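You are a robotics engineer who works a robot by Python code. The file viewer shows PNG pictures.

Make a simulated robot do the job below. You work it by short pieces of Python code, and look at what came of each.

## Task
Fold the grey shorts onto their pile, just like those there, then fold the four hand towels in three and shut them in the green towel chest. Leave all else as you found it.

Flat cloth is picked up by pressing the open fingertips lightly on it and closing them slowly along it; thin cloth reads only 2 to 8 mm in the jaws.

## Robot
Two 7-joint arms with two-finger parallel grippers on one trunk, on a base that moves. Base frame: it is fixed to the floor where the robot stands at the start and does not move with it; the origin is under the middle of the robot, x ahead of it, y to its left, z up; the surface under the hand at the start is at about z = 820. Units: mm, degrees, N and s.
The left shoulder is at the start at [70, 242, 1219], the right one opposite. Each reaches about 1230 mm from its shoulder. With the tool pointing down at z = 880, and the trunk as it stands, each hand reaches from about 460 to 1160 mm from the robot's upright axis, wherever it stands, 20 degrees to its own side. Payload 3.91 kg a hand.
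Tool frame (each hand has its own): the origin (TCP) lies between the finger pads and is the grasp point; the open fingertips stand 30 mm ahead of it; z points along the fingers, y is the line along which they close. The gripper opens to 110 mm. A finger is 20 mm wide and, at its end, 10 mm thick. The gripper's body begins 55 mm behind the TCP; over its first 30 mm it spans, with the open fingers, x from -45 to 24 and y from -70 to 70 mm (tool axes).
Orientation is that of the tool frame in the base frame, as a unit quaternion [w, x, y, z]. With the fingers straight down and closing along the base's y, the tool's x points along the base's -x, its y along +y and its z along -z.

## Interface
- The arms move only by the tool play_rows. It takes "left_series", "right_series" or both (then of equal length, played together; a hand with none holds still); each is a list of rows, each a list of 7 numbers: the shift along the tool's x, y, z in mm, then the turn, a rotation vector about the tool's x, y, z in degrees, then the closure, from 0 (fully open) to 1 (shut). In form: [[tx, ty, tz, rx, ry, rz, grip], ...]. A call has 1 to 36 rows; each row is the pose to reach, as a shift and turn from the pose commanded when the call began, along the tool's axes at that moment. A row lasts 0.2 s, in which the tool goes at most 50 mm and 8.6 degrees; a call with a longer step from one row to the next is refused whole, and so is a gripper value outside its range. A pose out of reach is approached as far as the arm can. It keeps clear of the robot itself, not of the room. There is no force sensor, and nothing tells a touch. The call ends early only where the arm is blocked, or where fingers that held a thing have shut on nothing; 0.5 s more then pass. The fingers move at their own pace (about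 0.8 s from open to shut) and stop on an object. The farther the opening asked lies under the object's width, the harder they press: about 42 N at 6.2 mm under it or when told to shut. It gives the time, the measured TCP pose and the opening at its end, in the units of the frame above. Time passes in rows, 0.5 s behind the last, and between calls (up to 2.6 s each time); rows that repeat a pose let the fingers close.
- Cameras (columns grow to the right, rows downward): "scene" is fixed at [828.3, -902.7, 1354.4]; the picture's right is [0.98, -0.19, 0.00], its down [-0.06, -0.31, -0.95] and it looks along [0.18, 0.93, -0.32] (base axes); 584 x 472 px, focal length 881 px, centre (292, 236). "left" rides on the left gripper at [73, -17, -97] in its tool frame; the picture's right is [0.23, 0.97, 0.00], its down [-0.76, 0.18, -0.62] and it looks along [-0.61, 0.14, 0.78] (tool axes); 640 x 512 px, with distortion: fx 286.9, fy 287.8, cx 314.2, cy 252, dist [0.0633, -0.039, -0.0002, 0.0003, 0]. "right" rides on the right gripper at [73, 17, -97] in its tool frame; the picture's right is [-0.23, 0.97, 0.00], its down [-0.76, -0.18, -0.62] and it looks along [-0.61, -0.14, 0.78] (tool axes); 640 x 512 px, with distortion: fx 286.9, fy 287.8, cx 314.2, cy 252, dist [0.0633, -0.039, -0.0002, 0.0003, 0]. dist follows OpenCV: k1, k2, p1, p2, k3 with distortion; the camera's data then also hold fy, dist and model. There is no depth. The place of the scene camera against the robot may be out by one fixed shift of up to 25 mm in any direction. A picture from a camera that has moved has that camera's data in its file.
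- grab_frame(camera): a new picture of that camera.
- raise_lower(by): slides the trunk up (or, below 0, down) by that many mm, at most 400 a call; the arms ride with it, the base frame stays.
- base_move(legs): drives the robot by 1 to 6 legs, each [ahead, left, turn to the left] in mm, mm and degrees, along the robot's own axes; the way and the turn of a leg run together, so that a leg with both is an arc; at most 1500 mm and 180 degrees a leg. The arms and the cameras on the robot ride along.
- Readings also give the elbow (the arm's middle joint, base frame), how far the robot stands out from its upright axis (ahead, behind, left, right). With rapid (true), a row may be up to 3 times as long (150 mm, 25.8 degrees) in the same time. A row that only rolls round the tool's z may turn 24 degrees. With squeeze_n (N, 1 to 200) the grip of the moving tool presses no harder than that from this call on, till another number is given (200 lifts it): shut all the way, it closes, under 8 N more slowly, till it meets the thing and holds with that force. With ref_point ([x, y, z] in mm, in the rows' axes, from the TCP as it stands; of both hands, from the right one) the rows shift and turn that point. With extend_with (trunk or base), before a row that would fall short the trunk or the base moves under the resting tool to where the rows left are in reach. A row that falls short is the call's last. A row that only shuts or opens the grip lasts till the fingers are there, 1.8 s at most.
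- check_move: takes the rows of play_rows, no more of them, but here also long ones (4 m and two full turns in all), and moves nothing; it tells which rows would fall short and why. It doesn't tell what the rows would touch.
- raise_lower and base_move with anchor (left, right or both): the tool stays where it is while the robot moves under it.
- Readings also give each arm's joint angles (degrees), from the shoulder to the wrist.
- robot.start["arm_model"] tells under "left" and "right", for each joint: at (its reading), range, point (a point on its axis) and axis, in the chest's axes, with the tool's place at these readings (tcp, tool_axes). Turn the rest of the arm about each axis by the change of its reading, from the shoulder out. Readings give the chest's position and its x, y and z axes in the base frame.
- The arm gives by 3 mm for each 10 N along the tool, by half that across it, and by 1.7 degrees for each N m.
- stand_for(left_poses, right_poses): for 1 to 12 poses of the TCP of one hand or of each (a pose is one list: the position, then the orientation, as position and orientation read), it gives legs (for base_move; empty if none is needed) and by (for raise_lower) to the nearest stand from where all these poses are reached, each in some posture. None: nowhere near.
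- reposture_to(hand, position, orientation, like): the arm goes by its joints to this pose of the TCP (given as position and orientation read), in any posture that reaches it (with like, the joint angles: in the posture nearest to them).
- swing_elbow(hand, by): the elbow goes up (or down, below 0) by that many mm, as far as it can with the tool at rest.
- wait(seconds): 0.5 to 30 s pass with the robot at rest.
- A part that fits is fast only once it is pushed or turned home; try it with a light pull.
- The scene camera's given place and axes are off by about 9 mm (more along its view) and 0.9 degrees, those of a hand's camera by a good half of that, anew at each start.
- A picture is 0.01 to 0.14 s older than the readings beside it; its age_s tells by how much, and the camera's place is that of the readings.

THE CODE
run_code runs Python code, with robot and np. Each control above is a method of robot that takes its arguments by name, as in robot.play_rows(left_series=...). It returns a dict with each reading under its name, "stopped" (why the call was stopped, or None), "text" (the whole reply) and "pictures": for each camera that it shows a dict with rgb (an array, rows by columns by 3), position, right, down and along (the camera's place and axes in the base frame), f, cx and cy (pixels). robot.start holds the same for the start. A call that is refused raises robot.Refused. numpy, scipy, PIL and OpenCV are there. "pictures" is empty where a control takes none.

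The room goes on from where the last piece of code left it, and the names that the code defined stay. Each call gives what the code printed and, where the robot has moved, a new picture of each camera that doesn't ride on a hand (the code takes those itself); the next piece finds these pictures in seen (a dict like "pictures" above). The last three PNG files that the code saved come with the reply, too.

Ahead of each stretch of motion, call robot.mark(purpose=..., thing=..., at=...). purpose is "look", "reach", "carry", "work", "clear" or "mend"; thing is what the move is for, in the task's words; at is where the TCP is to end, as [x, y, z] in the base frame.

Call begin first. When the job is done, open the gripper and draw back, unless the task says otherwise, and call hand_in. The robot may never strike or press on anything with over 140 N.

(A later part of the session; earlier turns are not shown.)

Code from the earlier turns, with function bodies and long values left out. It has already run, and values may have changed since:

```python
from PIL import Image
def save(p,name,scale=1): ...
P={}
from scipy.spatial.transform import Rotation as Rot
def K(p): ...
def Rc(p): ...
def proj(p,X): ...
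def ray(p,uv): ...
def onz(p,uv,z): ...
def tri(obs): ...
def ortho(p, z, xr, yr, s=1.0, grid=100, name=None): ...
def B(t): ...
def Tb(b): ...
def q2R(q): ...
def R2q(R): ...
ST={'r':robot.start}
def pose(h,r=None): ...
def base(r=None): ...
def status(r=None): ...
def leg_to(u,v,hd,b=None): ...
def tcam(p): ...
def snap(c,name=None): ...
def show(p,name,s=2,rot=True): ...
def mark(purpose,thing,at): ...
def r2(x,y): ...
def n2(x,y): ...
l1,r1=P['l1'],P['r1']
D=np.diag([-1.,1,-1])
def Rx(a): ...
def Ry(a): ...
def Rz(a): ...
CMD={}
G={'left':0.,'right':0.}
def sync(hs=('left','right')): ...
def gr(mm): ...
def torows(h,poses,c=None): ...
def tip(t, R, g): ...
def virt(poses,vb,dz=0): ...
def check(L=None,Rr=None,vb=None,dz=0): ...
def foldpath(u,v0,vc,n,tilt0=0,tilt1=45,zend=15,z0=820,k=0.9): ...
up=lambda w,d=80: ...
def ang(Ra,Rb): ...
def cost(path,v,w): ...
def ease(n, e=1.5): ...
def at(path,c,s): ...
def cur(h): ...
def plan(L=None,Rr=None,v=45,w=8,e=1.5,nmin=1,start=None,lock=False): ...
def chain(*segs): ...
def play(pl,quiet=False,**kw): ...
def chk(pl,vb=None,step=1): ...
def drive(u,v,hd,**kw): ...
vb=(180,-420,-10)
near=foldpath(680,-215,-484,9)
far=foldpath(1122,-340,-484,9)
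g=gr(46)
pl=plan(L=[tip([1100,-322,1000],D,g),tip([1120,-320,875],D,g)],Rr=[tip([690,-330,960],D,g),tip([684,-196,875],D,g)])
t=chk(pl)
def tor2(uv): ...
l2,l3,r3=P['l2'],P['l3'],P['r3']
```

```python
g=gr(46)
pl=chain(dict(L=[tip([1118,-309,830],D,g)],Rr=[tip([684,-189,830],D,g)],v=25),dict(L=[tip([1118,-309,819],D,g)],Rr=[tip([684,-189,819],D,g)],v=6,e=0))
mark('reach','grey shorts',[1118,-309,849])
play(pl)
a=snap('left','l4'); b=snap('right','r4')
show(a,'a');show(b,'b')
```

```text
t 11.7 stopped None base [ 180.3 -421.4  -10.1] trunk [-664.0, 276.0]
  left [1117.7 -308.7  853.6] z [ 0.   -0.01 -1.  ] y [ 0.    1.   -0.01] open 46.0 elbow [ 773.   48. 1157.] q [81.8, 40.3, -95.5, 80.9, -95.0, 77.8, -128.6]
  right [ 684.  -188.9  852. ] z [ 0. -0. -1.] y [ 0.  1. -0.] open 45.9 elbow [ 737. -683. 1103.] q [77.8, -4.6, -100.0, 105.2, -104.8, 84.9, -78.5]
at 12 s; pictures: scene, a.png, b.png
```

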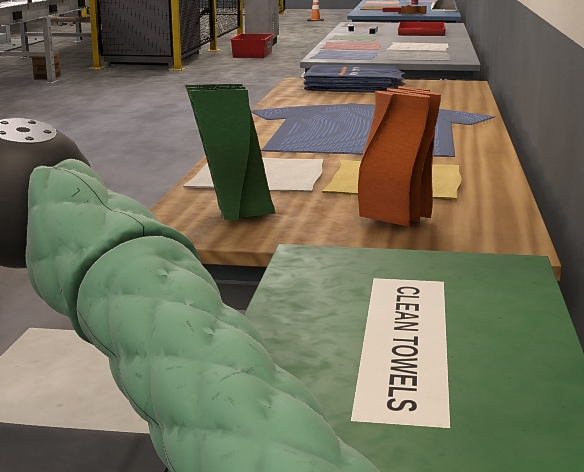

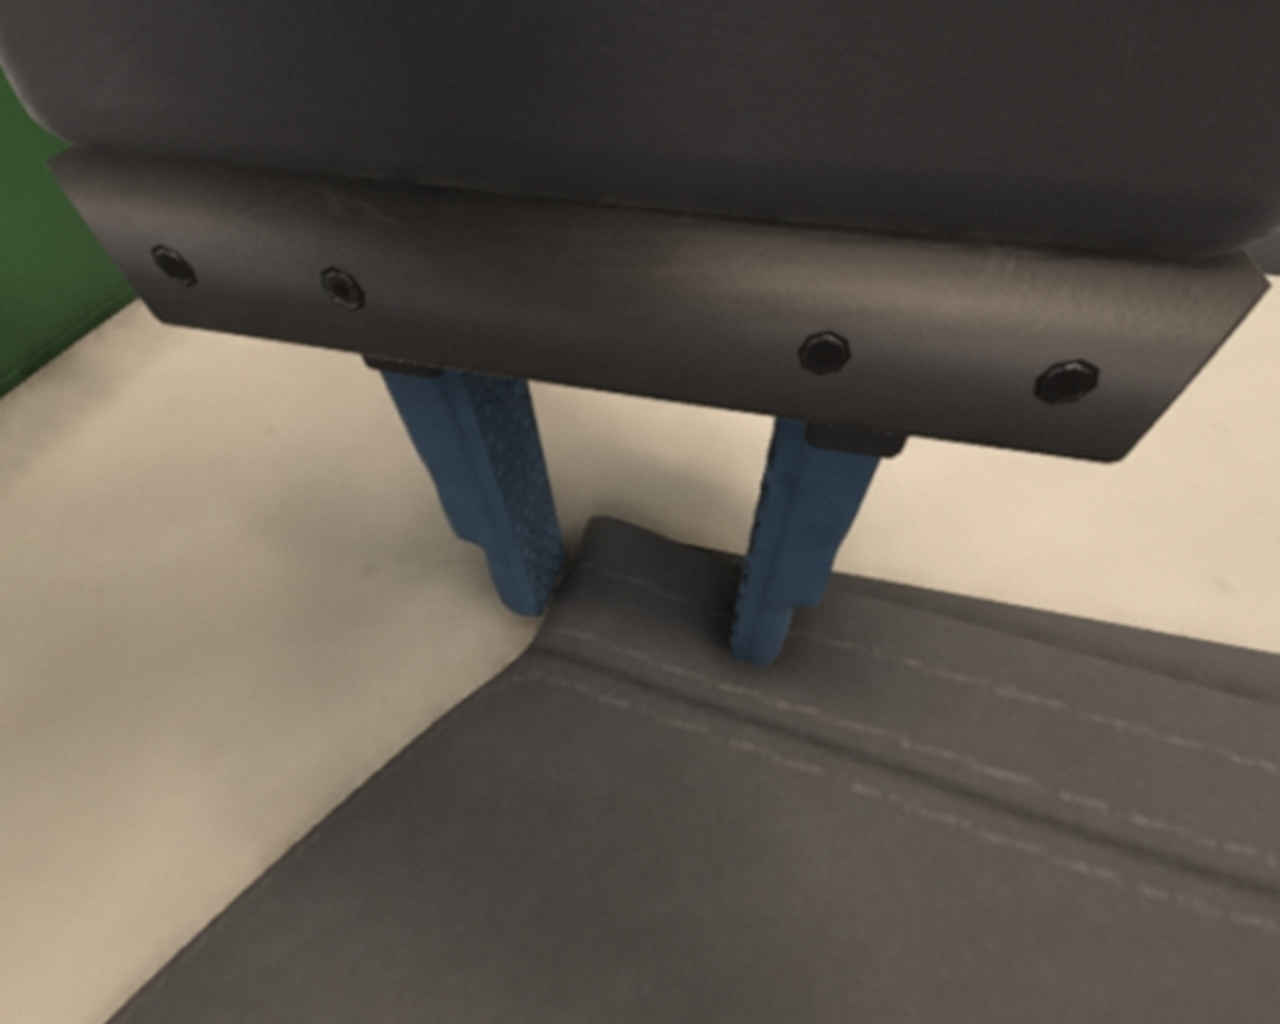

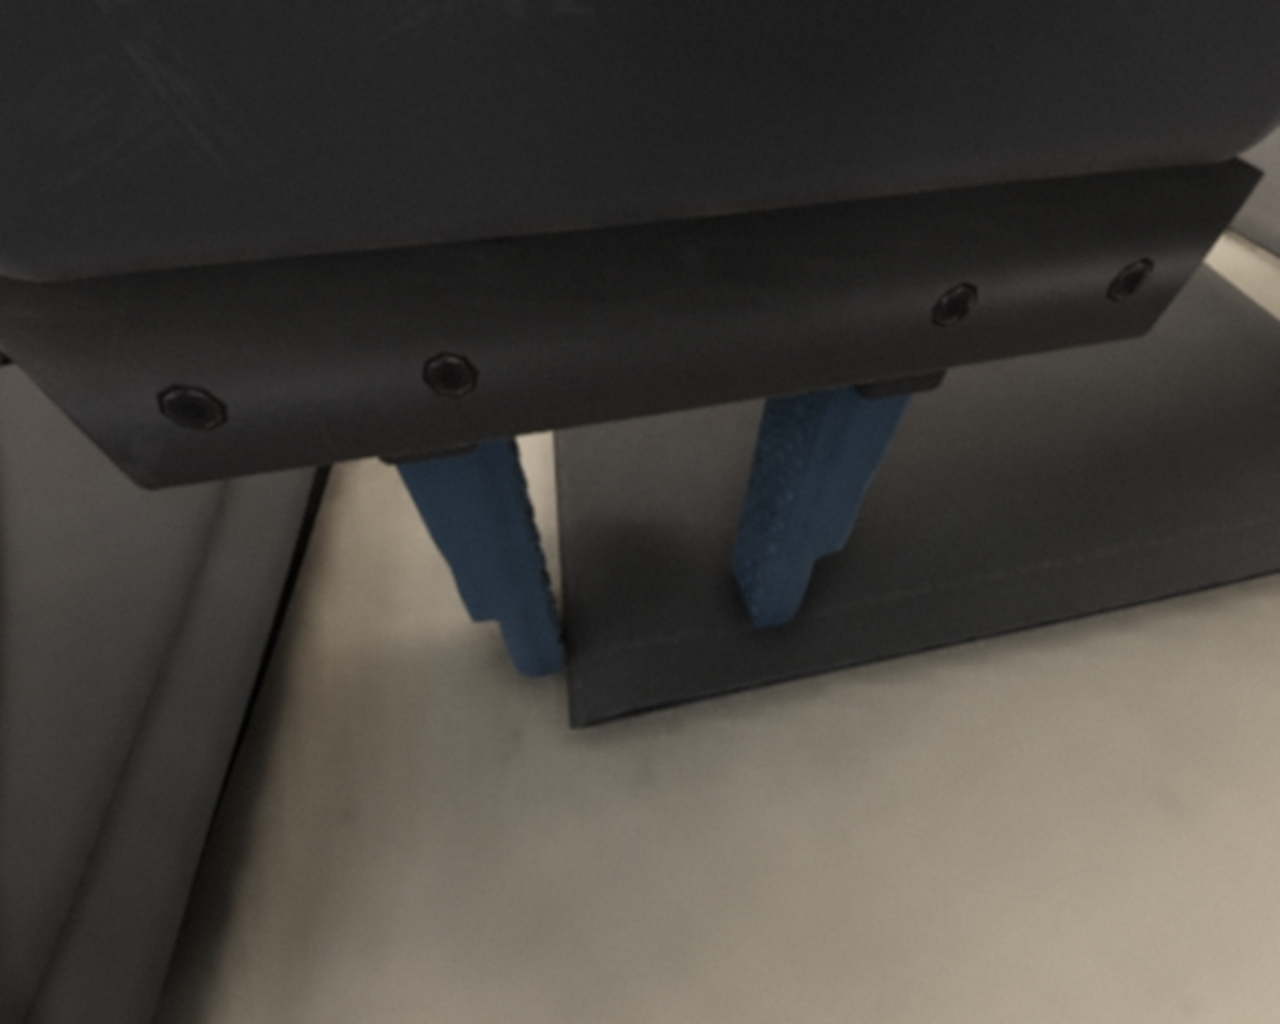

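```python
def pinch(t,R,op,side,n=6,shift=1.0):
    # t: fingertip middle; side: +1/-1 = finger on tool's +y/-y stays put, 0 = both close to the middle
    out=[]
    for i in range(1,n+2):
        o=max(0,op*(1-i/n)); s=min(1,max(0,(i-0.5)/n))
        out.append(tip(np.array(t,float)+R[:,1]*side*shift*(op-6)/2*s,R,gr(o)))
    return out
mark('reach','grey shorts',[1118,-329,851])
pl={'left':pinch([1118,-309,821.5],D,46,-1),'right':pinch([684,-189,820],D,46,-1)}
play(pl)
a=snap('left','l5'); b=snap('right','r5')
show(a,'a');show(b,'b')
```

```text
t 13.4 stopped None base [ 180.3 -421.4  -10.1] trunk [-664.0, 276.0]
  left [1117.4 -328.   854.1] z [-0. -0. -1.] y [ 0.  1. -0.] open 7.2 elbow [ 781.   34. 1160.] q [82.8, 38.7, -96.7, 80.5, -94.1, 77.9, -127.6]
  right [ 683.8 -207.9  852.7] z [ 0. -0. -1.] y [ 0.  1. -0.] open 8.2 elbow [ 737. -702. 1104.] q [78.3, -2.6, -99.9, 107.4, -104.9, 84.8, -78.3]
at 13 s; pictures: scene, a.png, b.png
```

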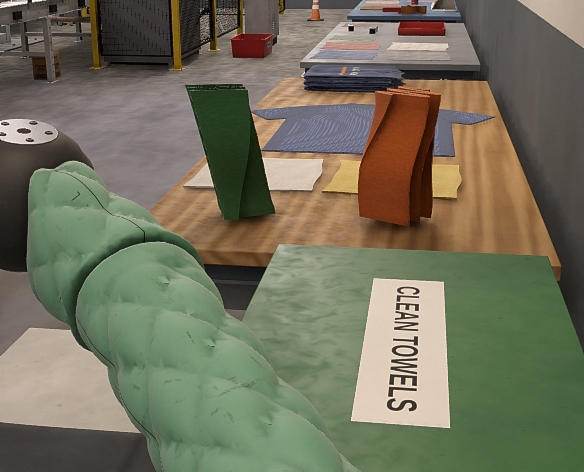

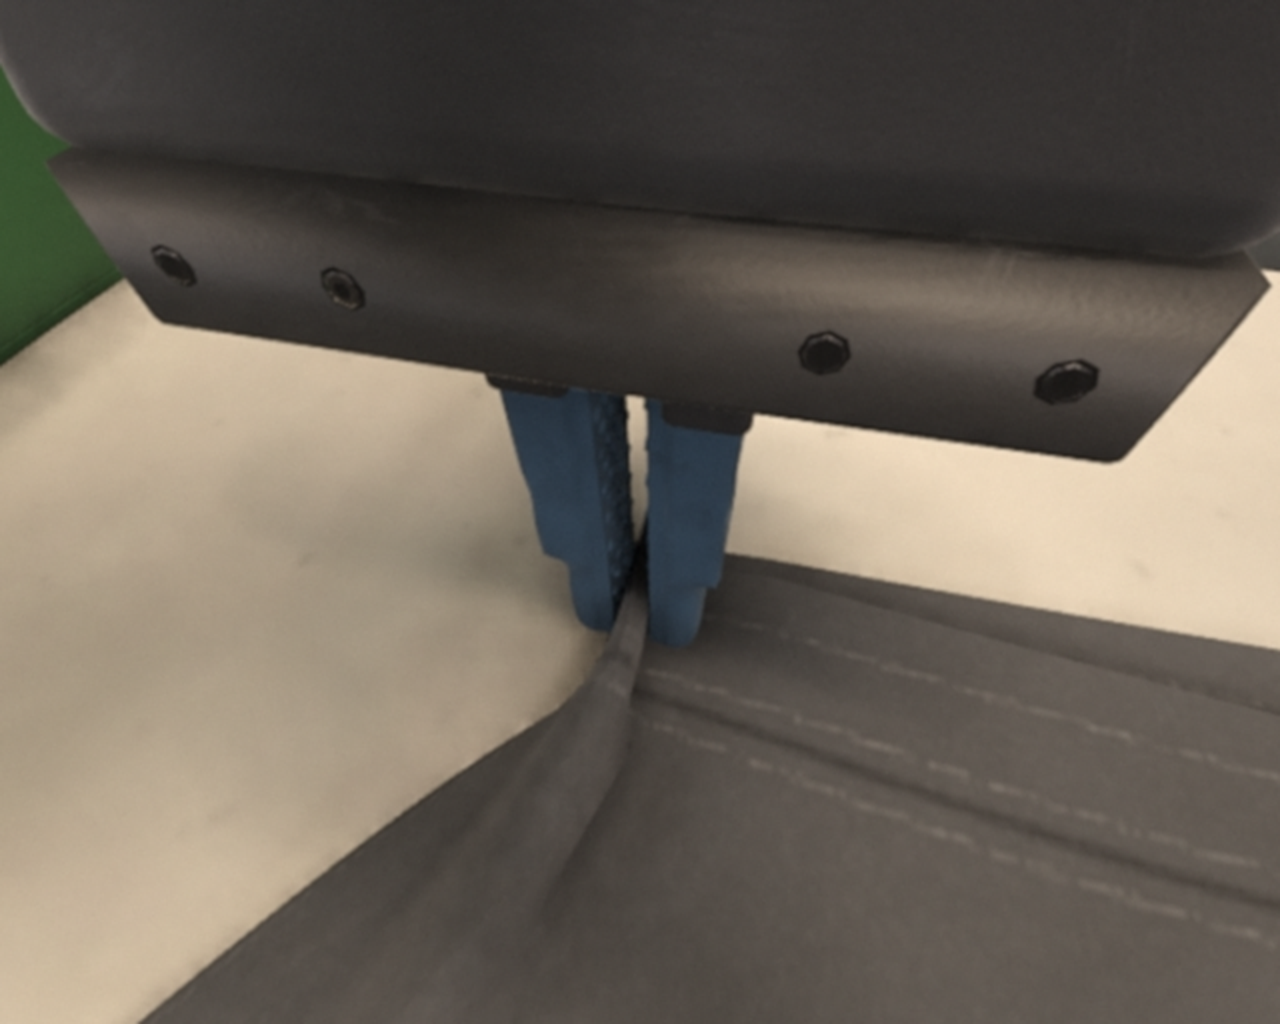

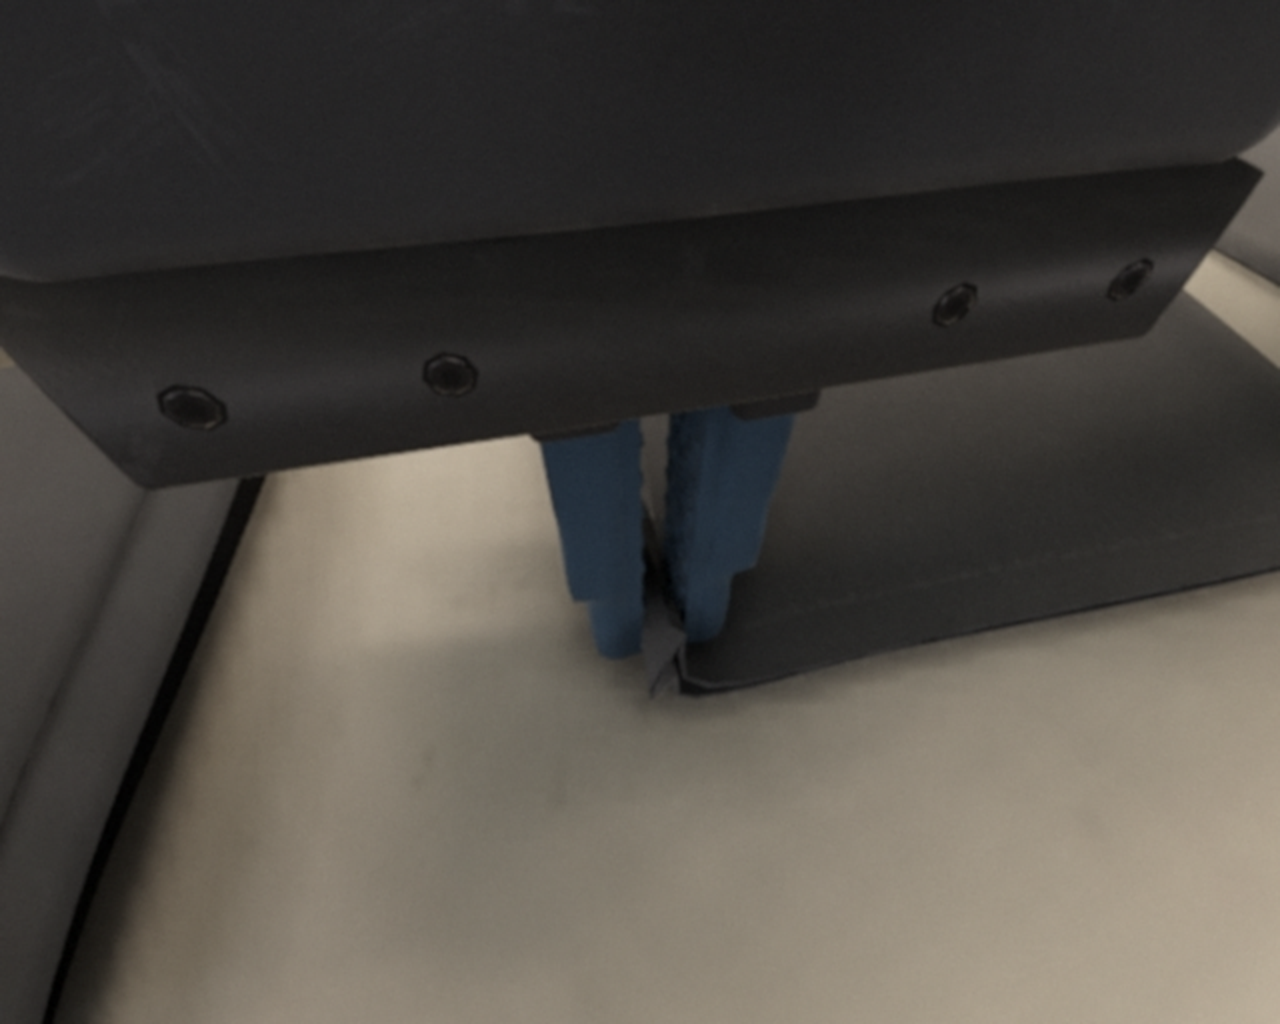

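```python
def arc(u,v0,vc,n,tilt1=45,zend=20,z0=823,k=0.88,short=10,tilt0=0,s1=1):
    r=v0-vc; out=[]
    for s in np.linspace(0,s1,n)[1:]:
        a=np.pi*s; rr=1-(1-k)*np.sin(a); ra=abs(r)-short*s
        t=[u,vc+np.sign(r)*ra*rr*np.cos(a),z0+ra*rr*np.sin(a)+zend*s]
        out.append(tip(t,Rx(np.sign(r)*(tilt0+(tilt1-tilt0)*s))@D,1))
    return out
pl=plan(L=arc(1116,-330,-484,25,zend=28,short=8),Rr=arc(686,-210,-484,25,zend=28,short=8),v=36,lock=True)
print(len(pl['left']));t=chk(pl);print(t)
if t.startswith('every'):
    mark('work','grey shorts',pl['right'][-1][0])
    play(pl)
    a=snap('left','l6'); b=snap('right','r6')
    show(a,'a');show(b,'b')
```

```text
24
every row is in reach
t 19.4 stopped None base [ 180.3 -421.5  -10.1] trunk [-664.0, 276.0]
  left [1115.7 -652.9  873.5] z [ 0.    0.71 -0.7 ] y [0.   0.7  0.71] open 6.3 elbow [ 778. -427. 1149.] q [83.9, -12.0, -113.7, 30.5, -101.7, 108.9, -129.4]
  right [ 686.1 -772.2  872.1] z [ 0.    0.7  -0.71] y [0.   0.71 0.7 ] open 7.9 elbow [  284. -1197.  1106.] q [52.4, 72.1, -72.3, 123.5, -70.0, 55.0, -154.6]
at 19 s; pictures: scene, a.png, b.png
```

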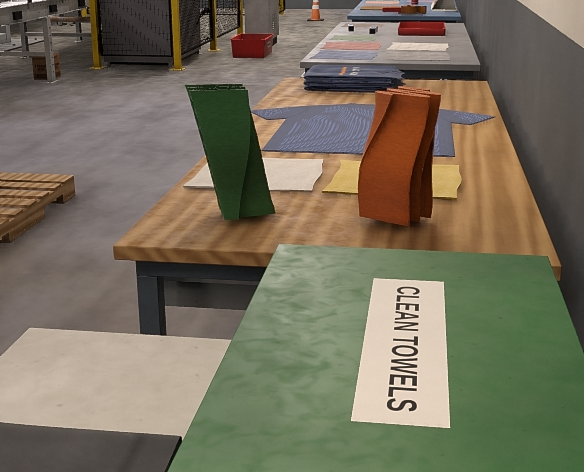

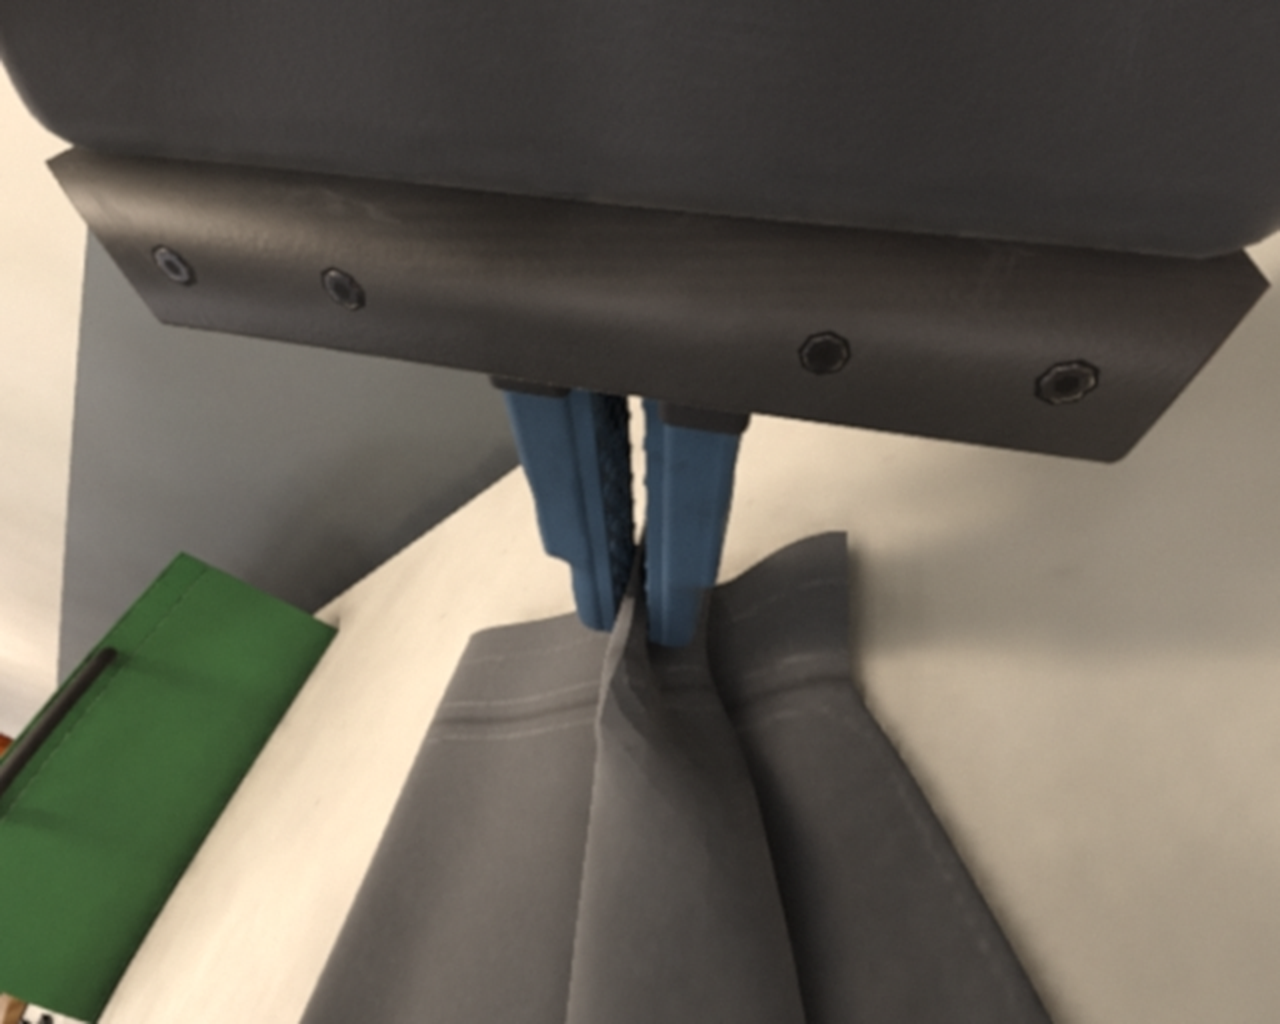

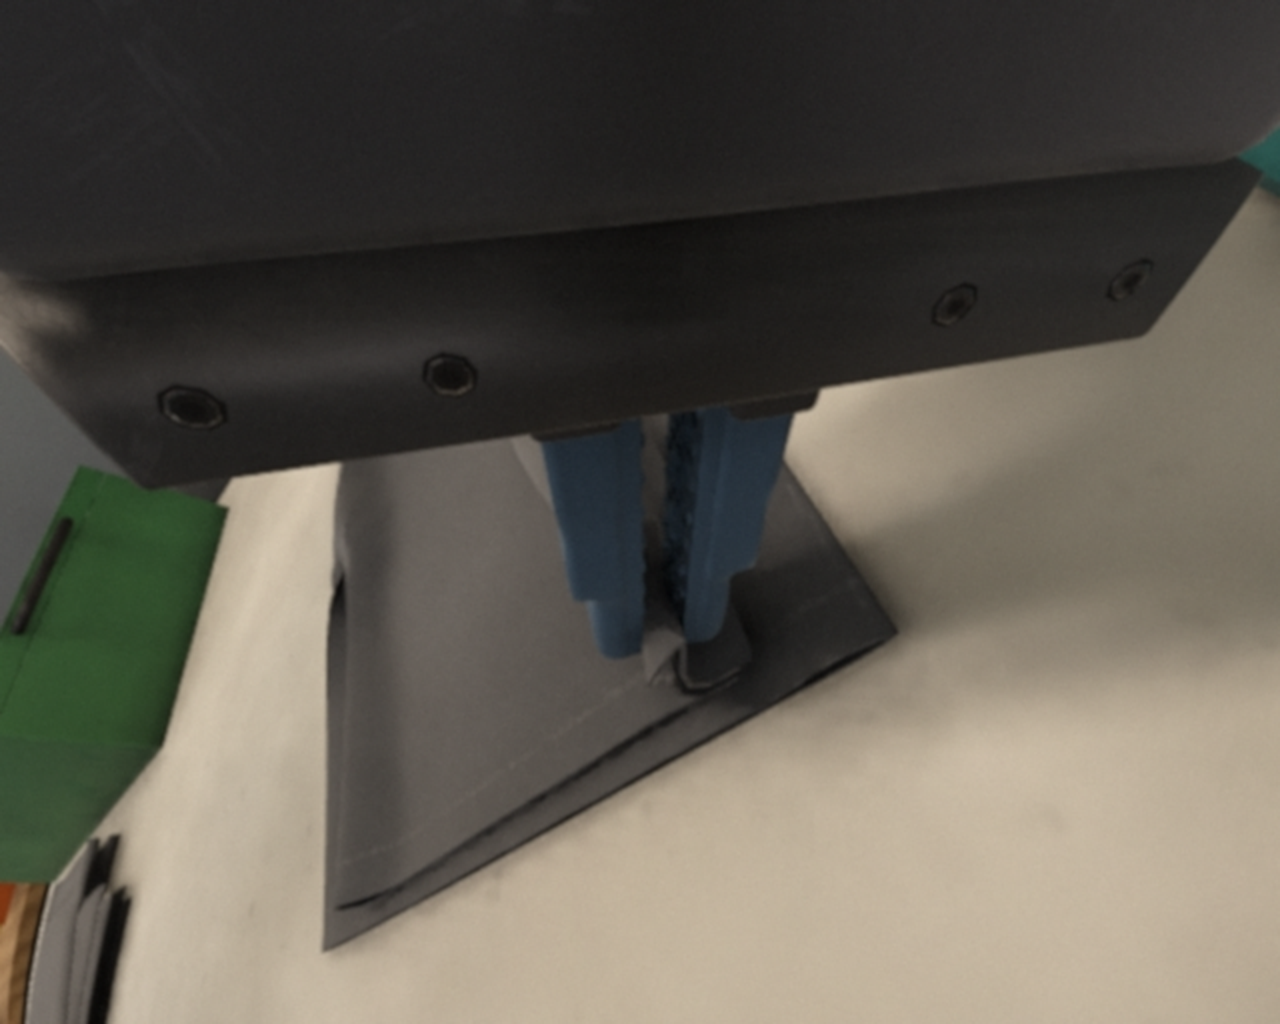

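```python
ortho(P['l6'],828,(940,1200),(-740,-420),3.5,grid=20,name='a');ortho(P['r6'],825,(600,1000),(-860,-420),2.5,grid=20,name='b');
```

```text
at 19 s; pictures: a.png, b.png
```

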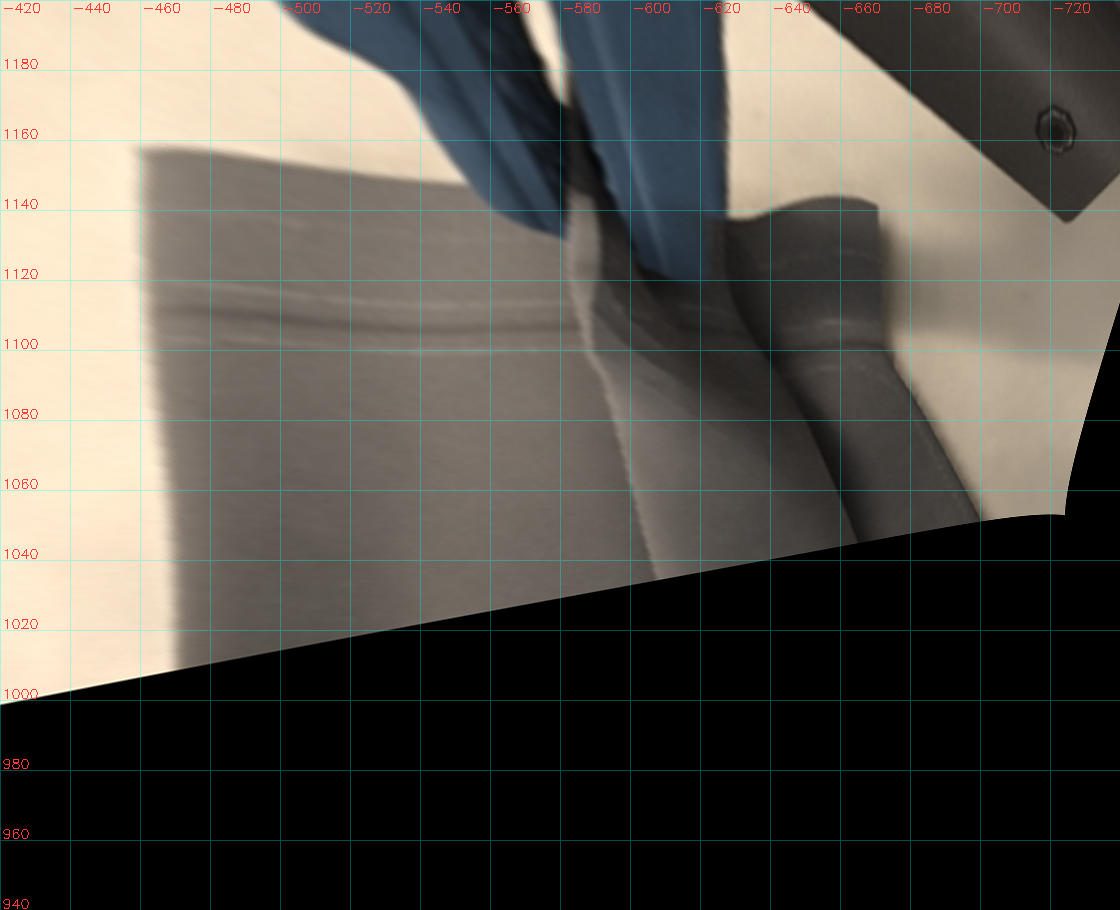

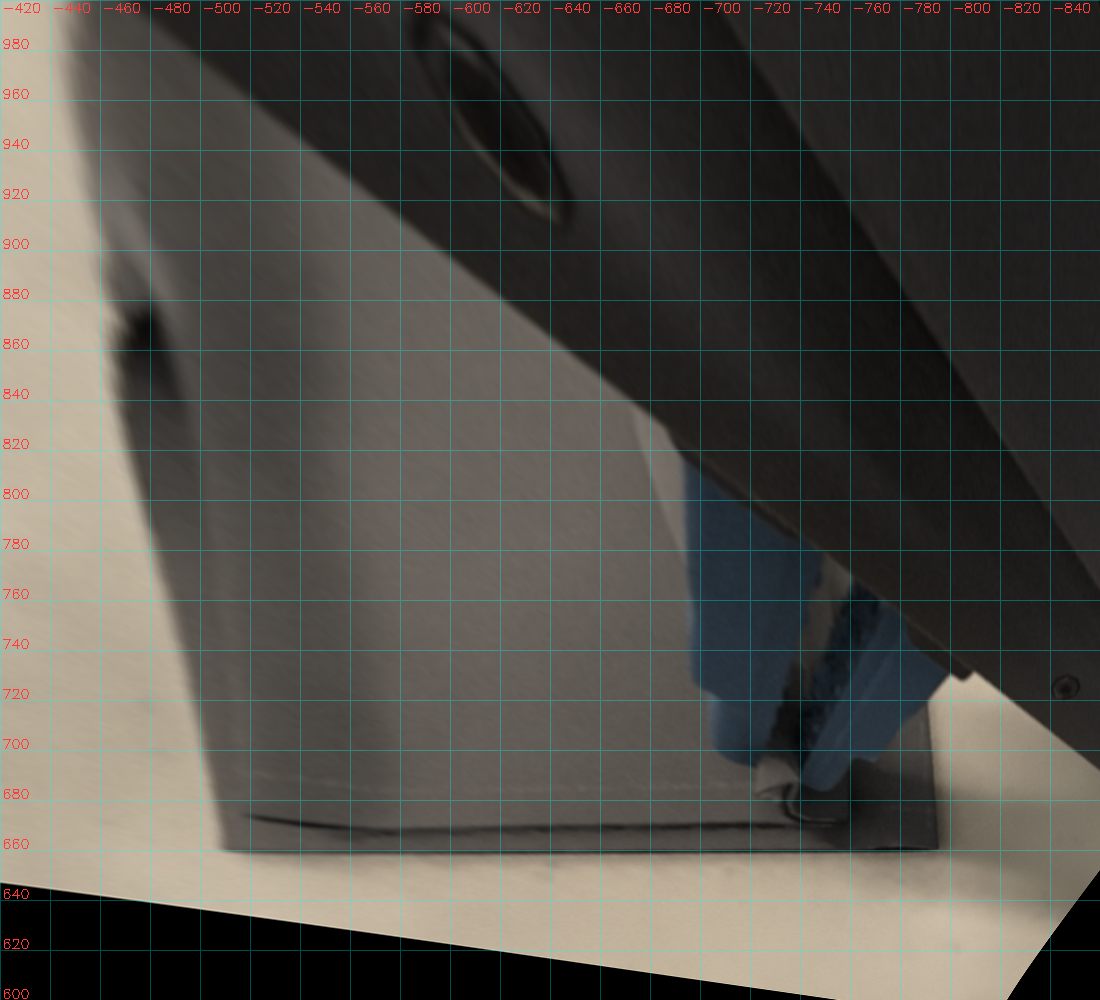

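```python
R45=Rx(45)@D
pl=chain(dict(L=[tip([1116,-631,851],R45,gr(28))],Rr=[tip([682,-749,851],R45,gr(28))],nmin=3),
 dict(L=[tip([1112,-672,880],Rx(35)@D,gr(36)),tip([1050,-660,980],Rx(15)@D,gr(46)),tip([900,-520,1080],D,gr(50))],
      Rr=[tip([682,-795,880],Rx(40)@D,gr(36)),tip([690,-810,980],Rx(20)@D,gr(46)),tip([720,-770,1080],D,gr(50))],v=40,lock=True))
t=chk(pl);print(t)
if t.startswith('every'):
    mark('clear','grey shorts',pl['right'][-1][0])
    play(pl)
    a=snap('left','l7'); b=snap('right','r7')
    show(a,'a');show(b,'b');ortho(b,828,(600,1200),(-950,-400),1.8,grid=50,name='c');
```

```text
every row is in reach
t 28.8 stopped None base [ 180.3 -421.4  -10.1] trunk [-664.0, 276.0]
  left [ 899.7 -520.3 1110.5] z [-0.  0. -1.] y [-0.  1.  0.] open 48.4 elbow [ 805.  -25. 1266.] q [95.3, 32.1, -86.9, 106.5, -84.4, 94.2, -95.2]
  right [ 720.1 -770.5 1110.1] z [-0. -0. -1.] y [ 0.  1. -0.] open 50.9 elbow [  432. -1165.  1187.] q [81.3, 59.2, -68.7, 129.0, -85.2, 103.7, -120.4]
at 29 s; pictures: scene, a.png, b.png, c.png
```

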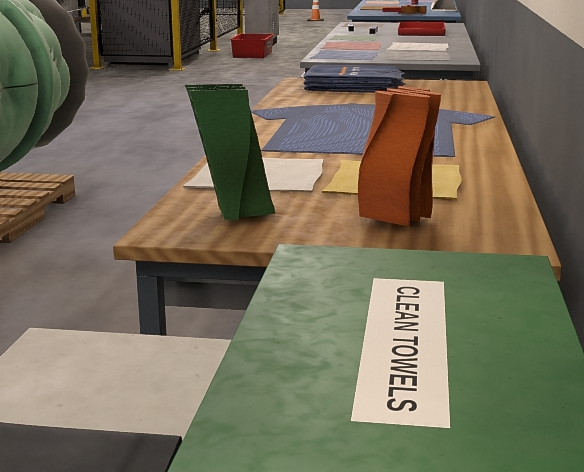

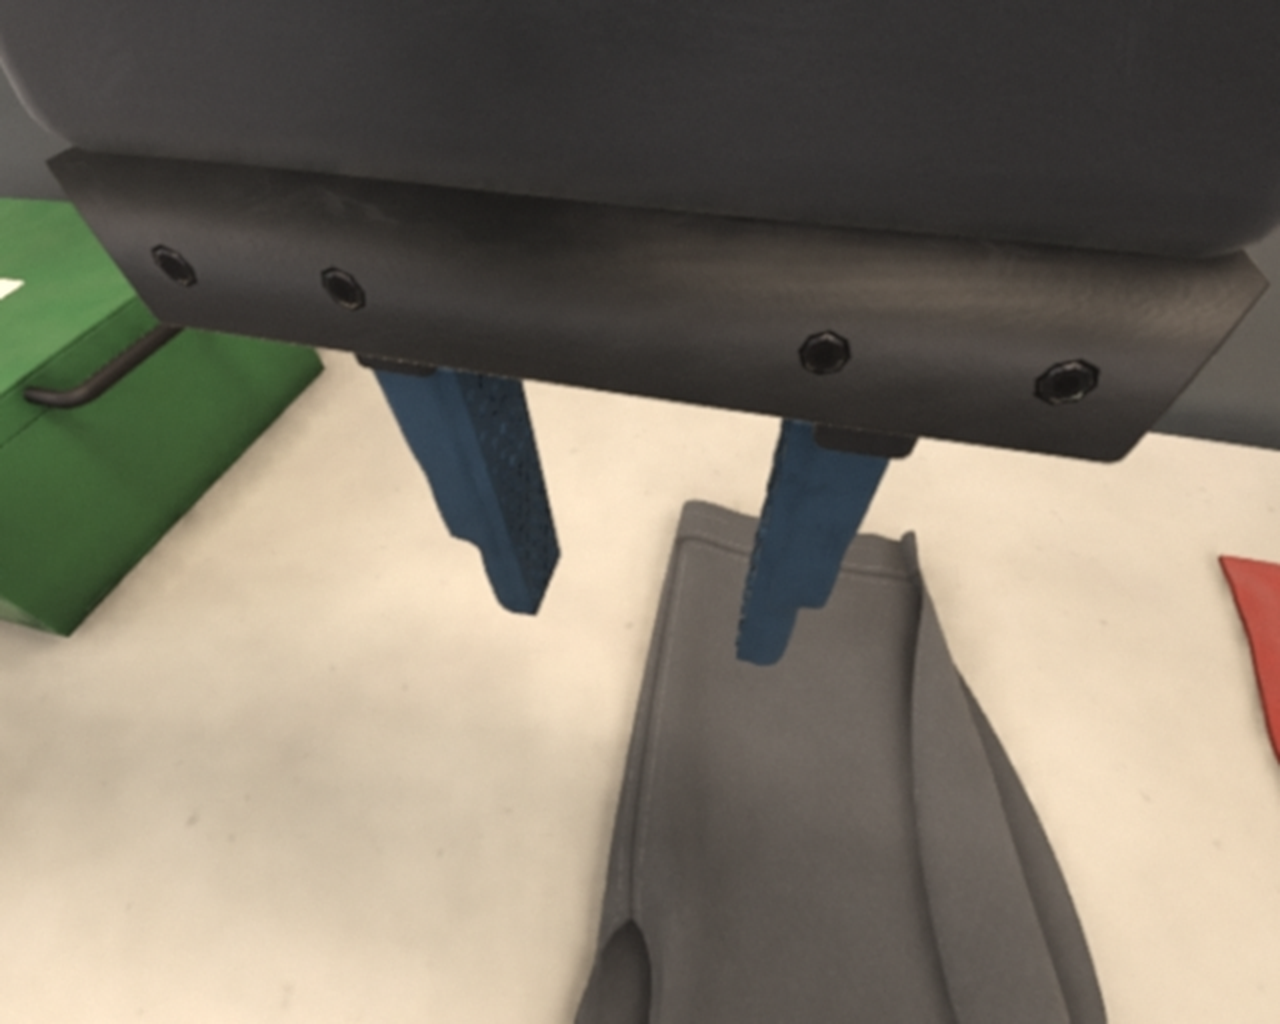

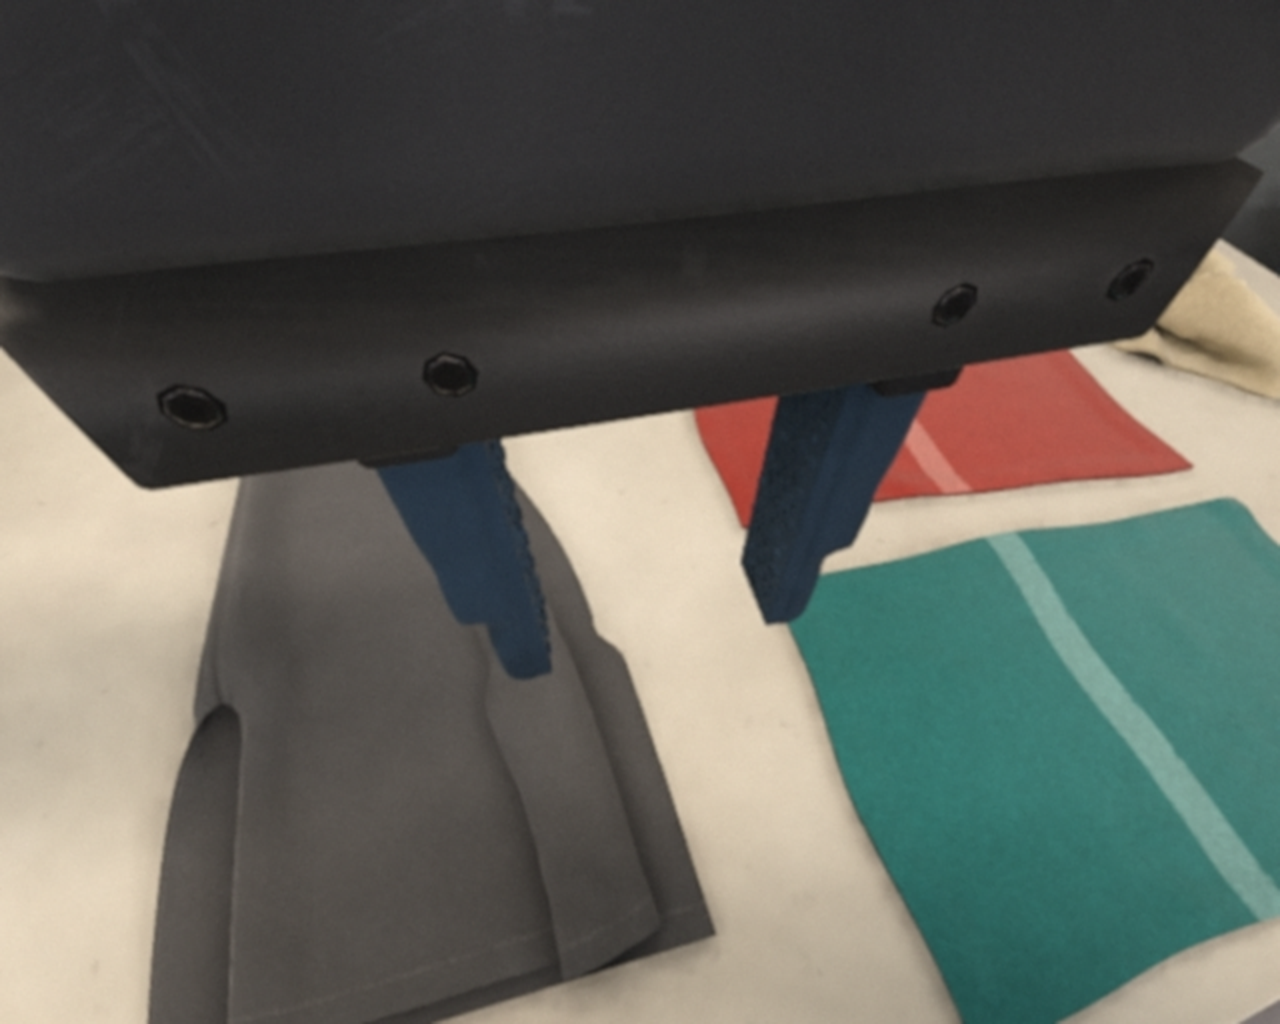

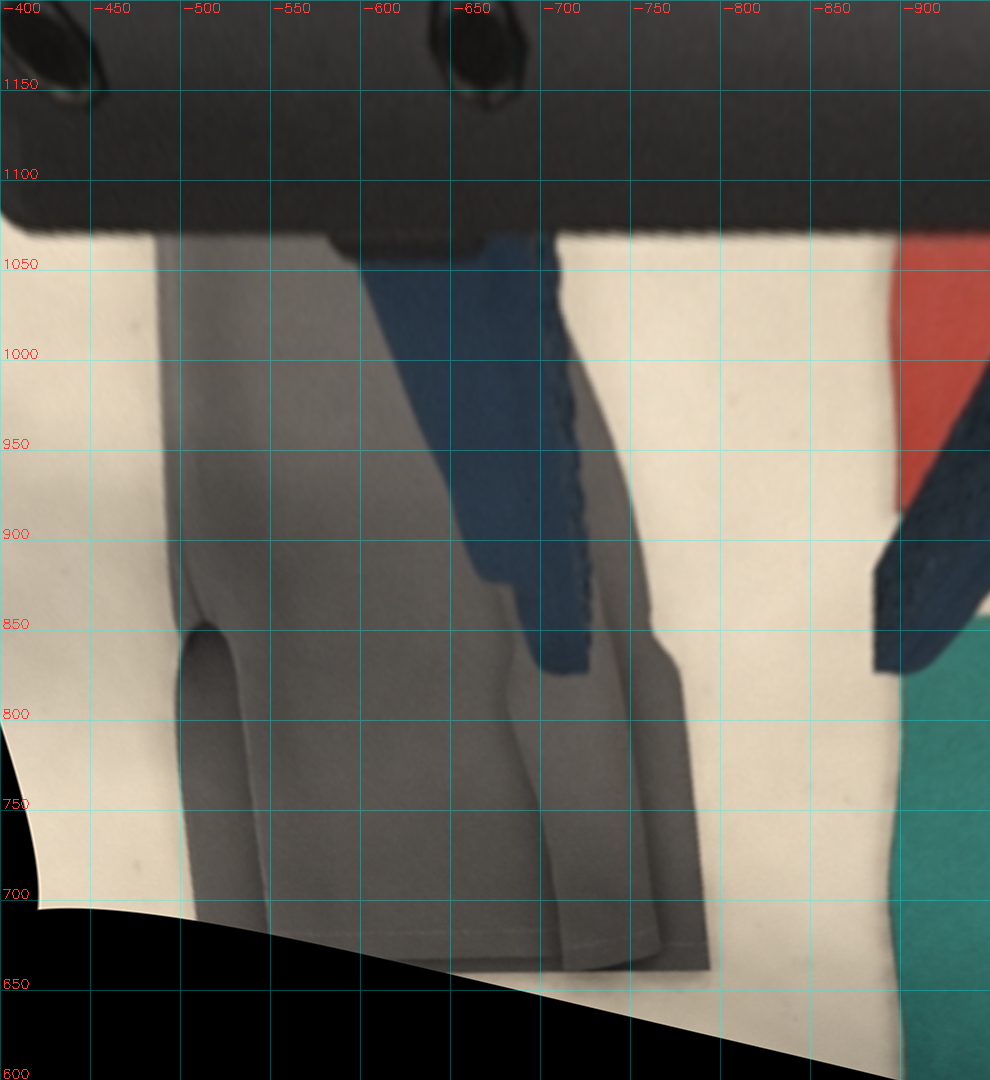

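```python
def enh(im,lo=40,hi=150):
    return np.clip((im.astype(float)-lo)*255/(hi-lo),0,255).astype(np.uint8)
def ortho_e(p,z,xr,yr,s,grid,name,lo=40,hi=150):
    q=dict(p); q['rgb']=enh(p['rgb'],lo,hi); return ortho(q,z,xr,yr,s,grid,name)
ortho_e(P['l7'],830,(780,1180),(-820,-440),2.8,20,'a',60,150);
ortho_e(P['r7'],830,(640,1040),(-820,-440),2.8,20,'b',30,130);
im=Image.fromarray(enh(P['l7']['rgb'][::-1,::-1],60,200)[230:380,320:520]).resize((1200,900),Image.BICUBIC); im.save('c.png')
print('crotch arch',tri([(P['l7'],r2(633,922)),(P['r7'],r2(224,706))]))
```

```text
crotch arch (array([ 850.4, -520.8,  835.6]), [array([ 1. , -0.9]), array([-0.8,  0.9])])
at 29 s; pictures: a.png, b.png, c.png
```

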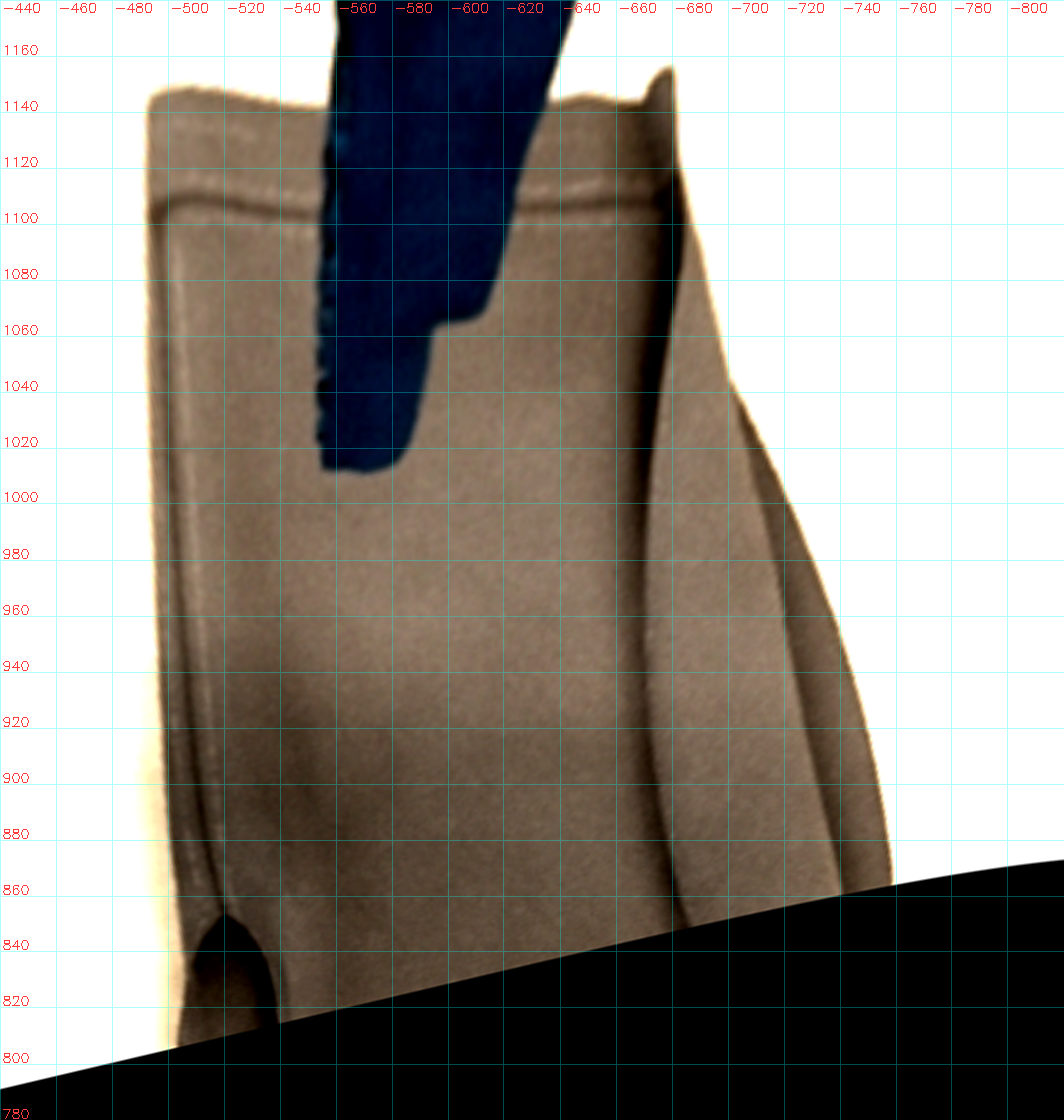

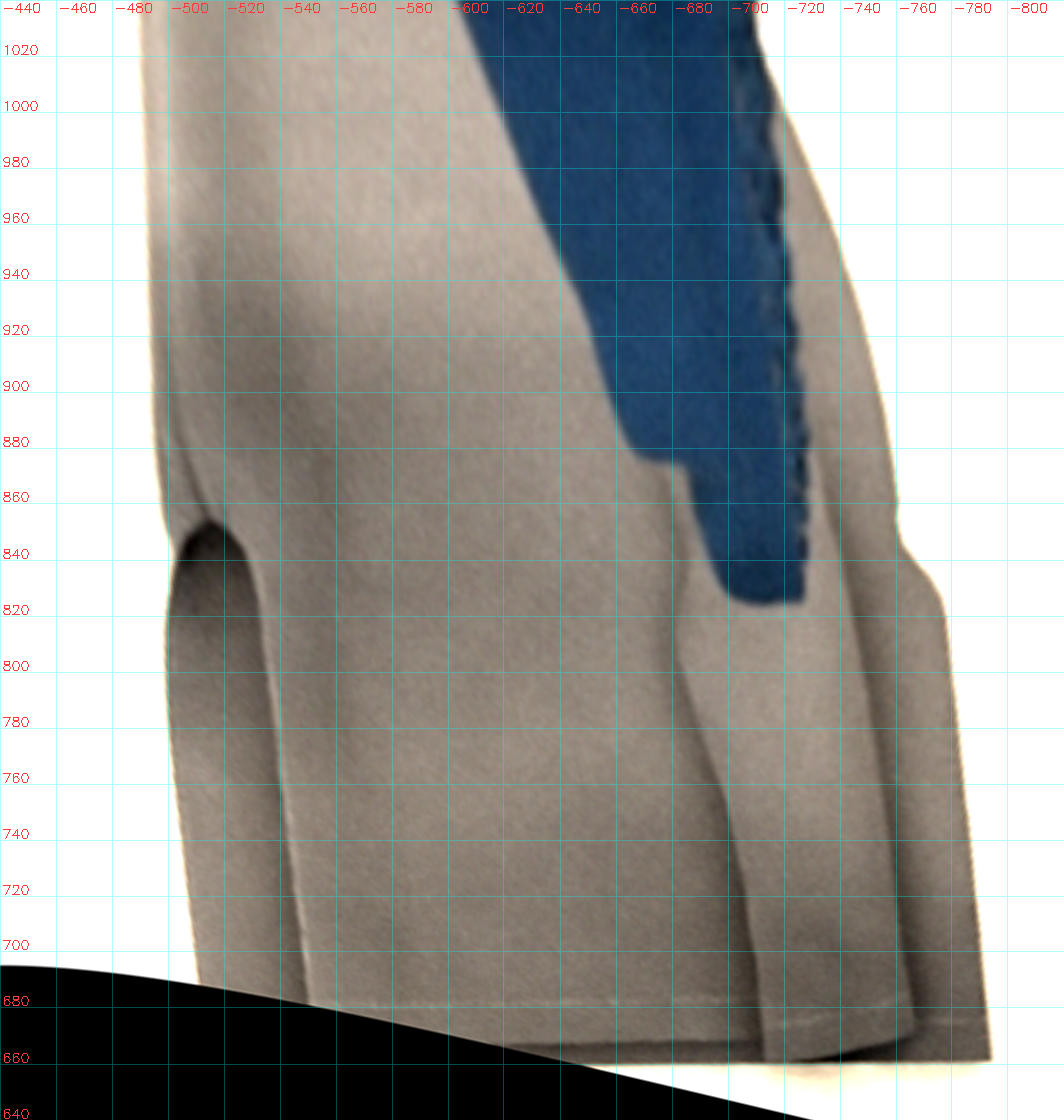

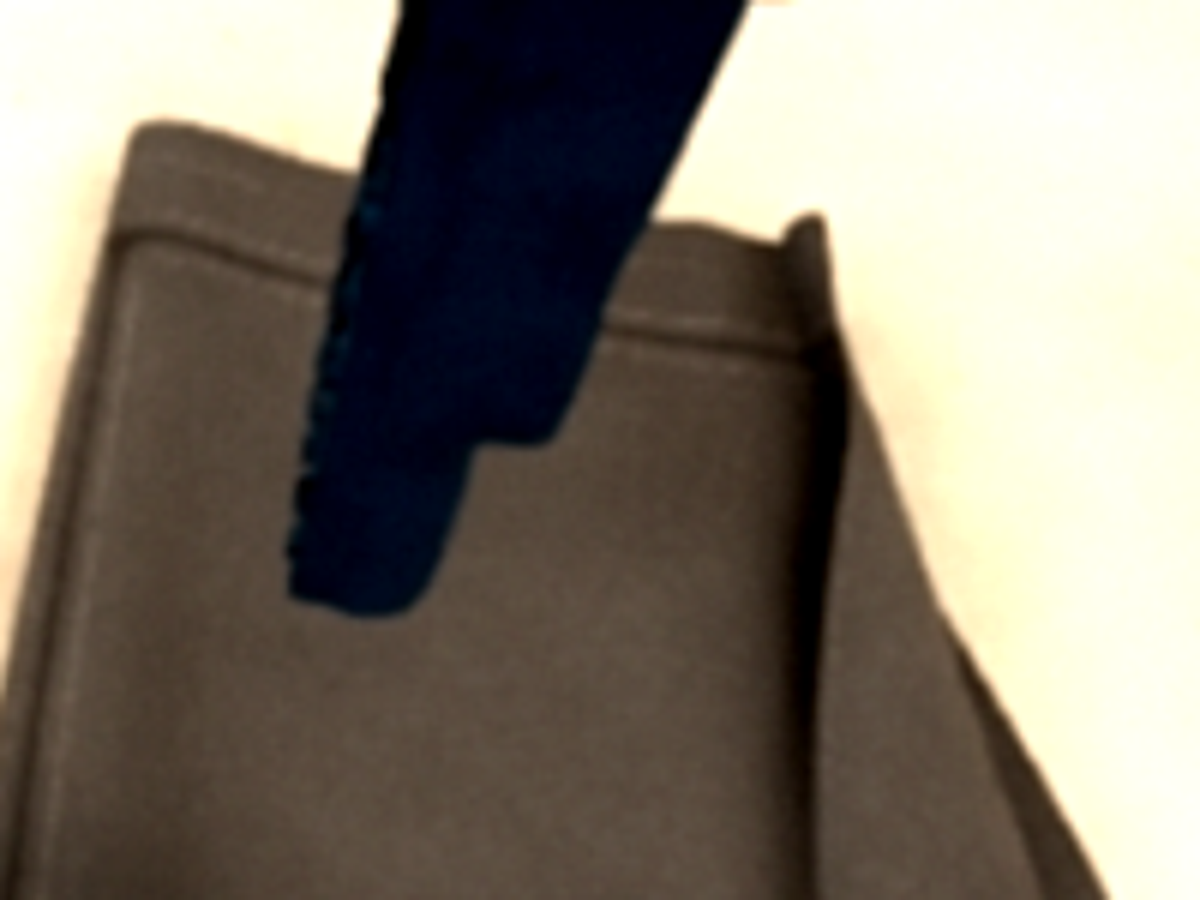

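```python
RR=Rz(90)@D; RL=Rz(-90)@D
g=gr(100)
pl=chain(dict(L=[tip([735,-440,1060],D,gr(36))],Rr=[tip([775,-680,880],RR,g)],v=45,w=8.4),
 dict(Rr=[tip([778,-668,840],RR,g),tip([778,-669,828.5],RR,g)],v=16),
 dict(Rr=[tip([778,-765,829],RR,g),tip([778,-805,836],RR,g),tip([778,-830,860],RR,g)],v=18),
 dict(Rr=[tip([800,-840,1000],RR,gr(60))],v=45))
t=chk(pl,step=2);print(t,len(pl['left']))
if t.startswith('every'):
    mark('mend','grey shorts',pl['right'][-1][0])
    play(pl)
    a=snap('left','l8'); b=snap('right','r8')
    show(a,'a');show(b,'b');ortho_e(a,828,(620,1180),(-880,-420),2,20,'c',40,170);
```

```text
right hand would fall short: row 5, 6, 7, 8, 9, 10, 11, 12, 13, 14, 15, 16, 17 (row 5: joint 7 at its end (1 is at the shoulder); short by 40.0 mm and 17.0 degrees; another posture of the arm reaches the last pose; with extend_with the robot looks for a place from which the rows are in reach) 34
at 29 s; pictures: scene
```

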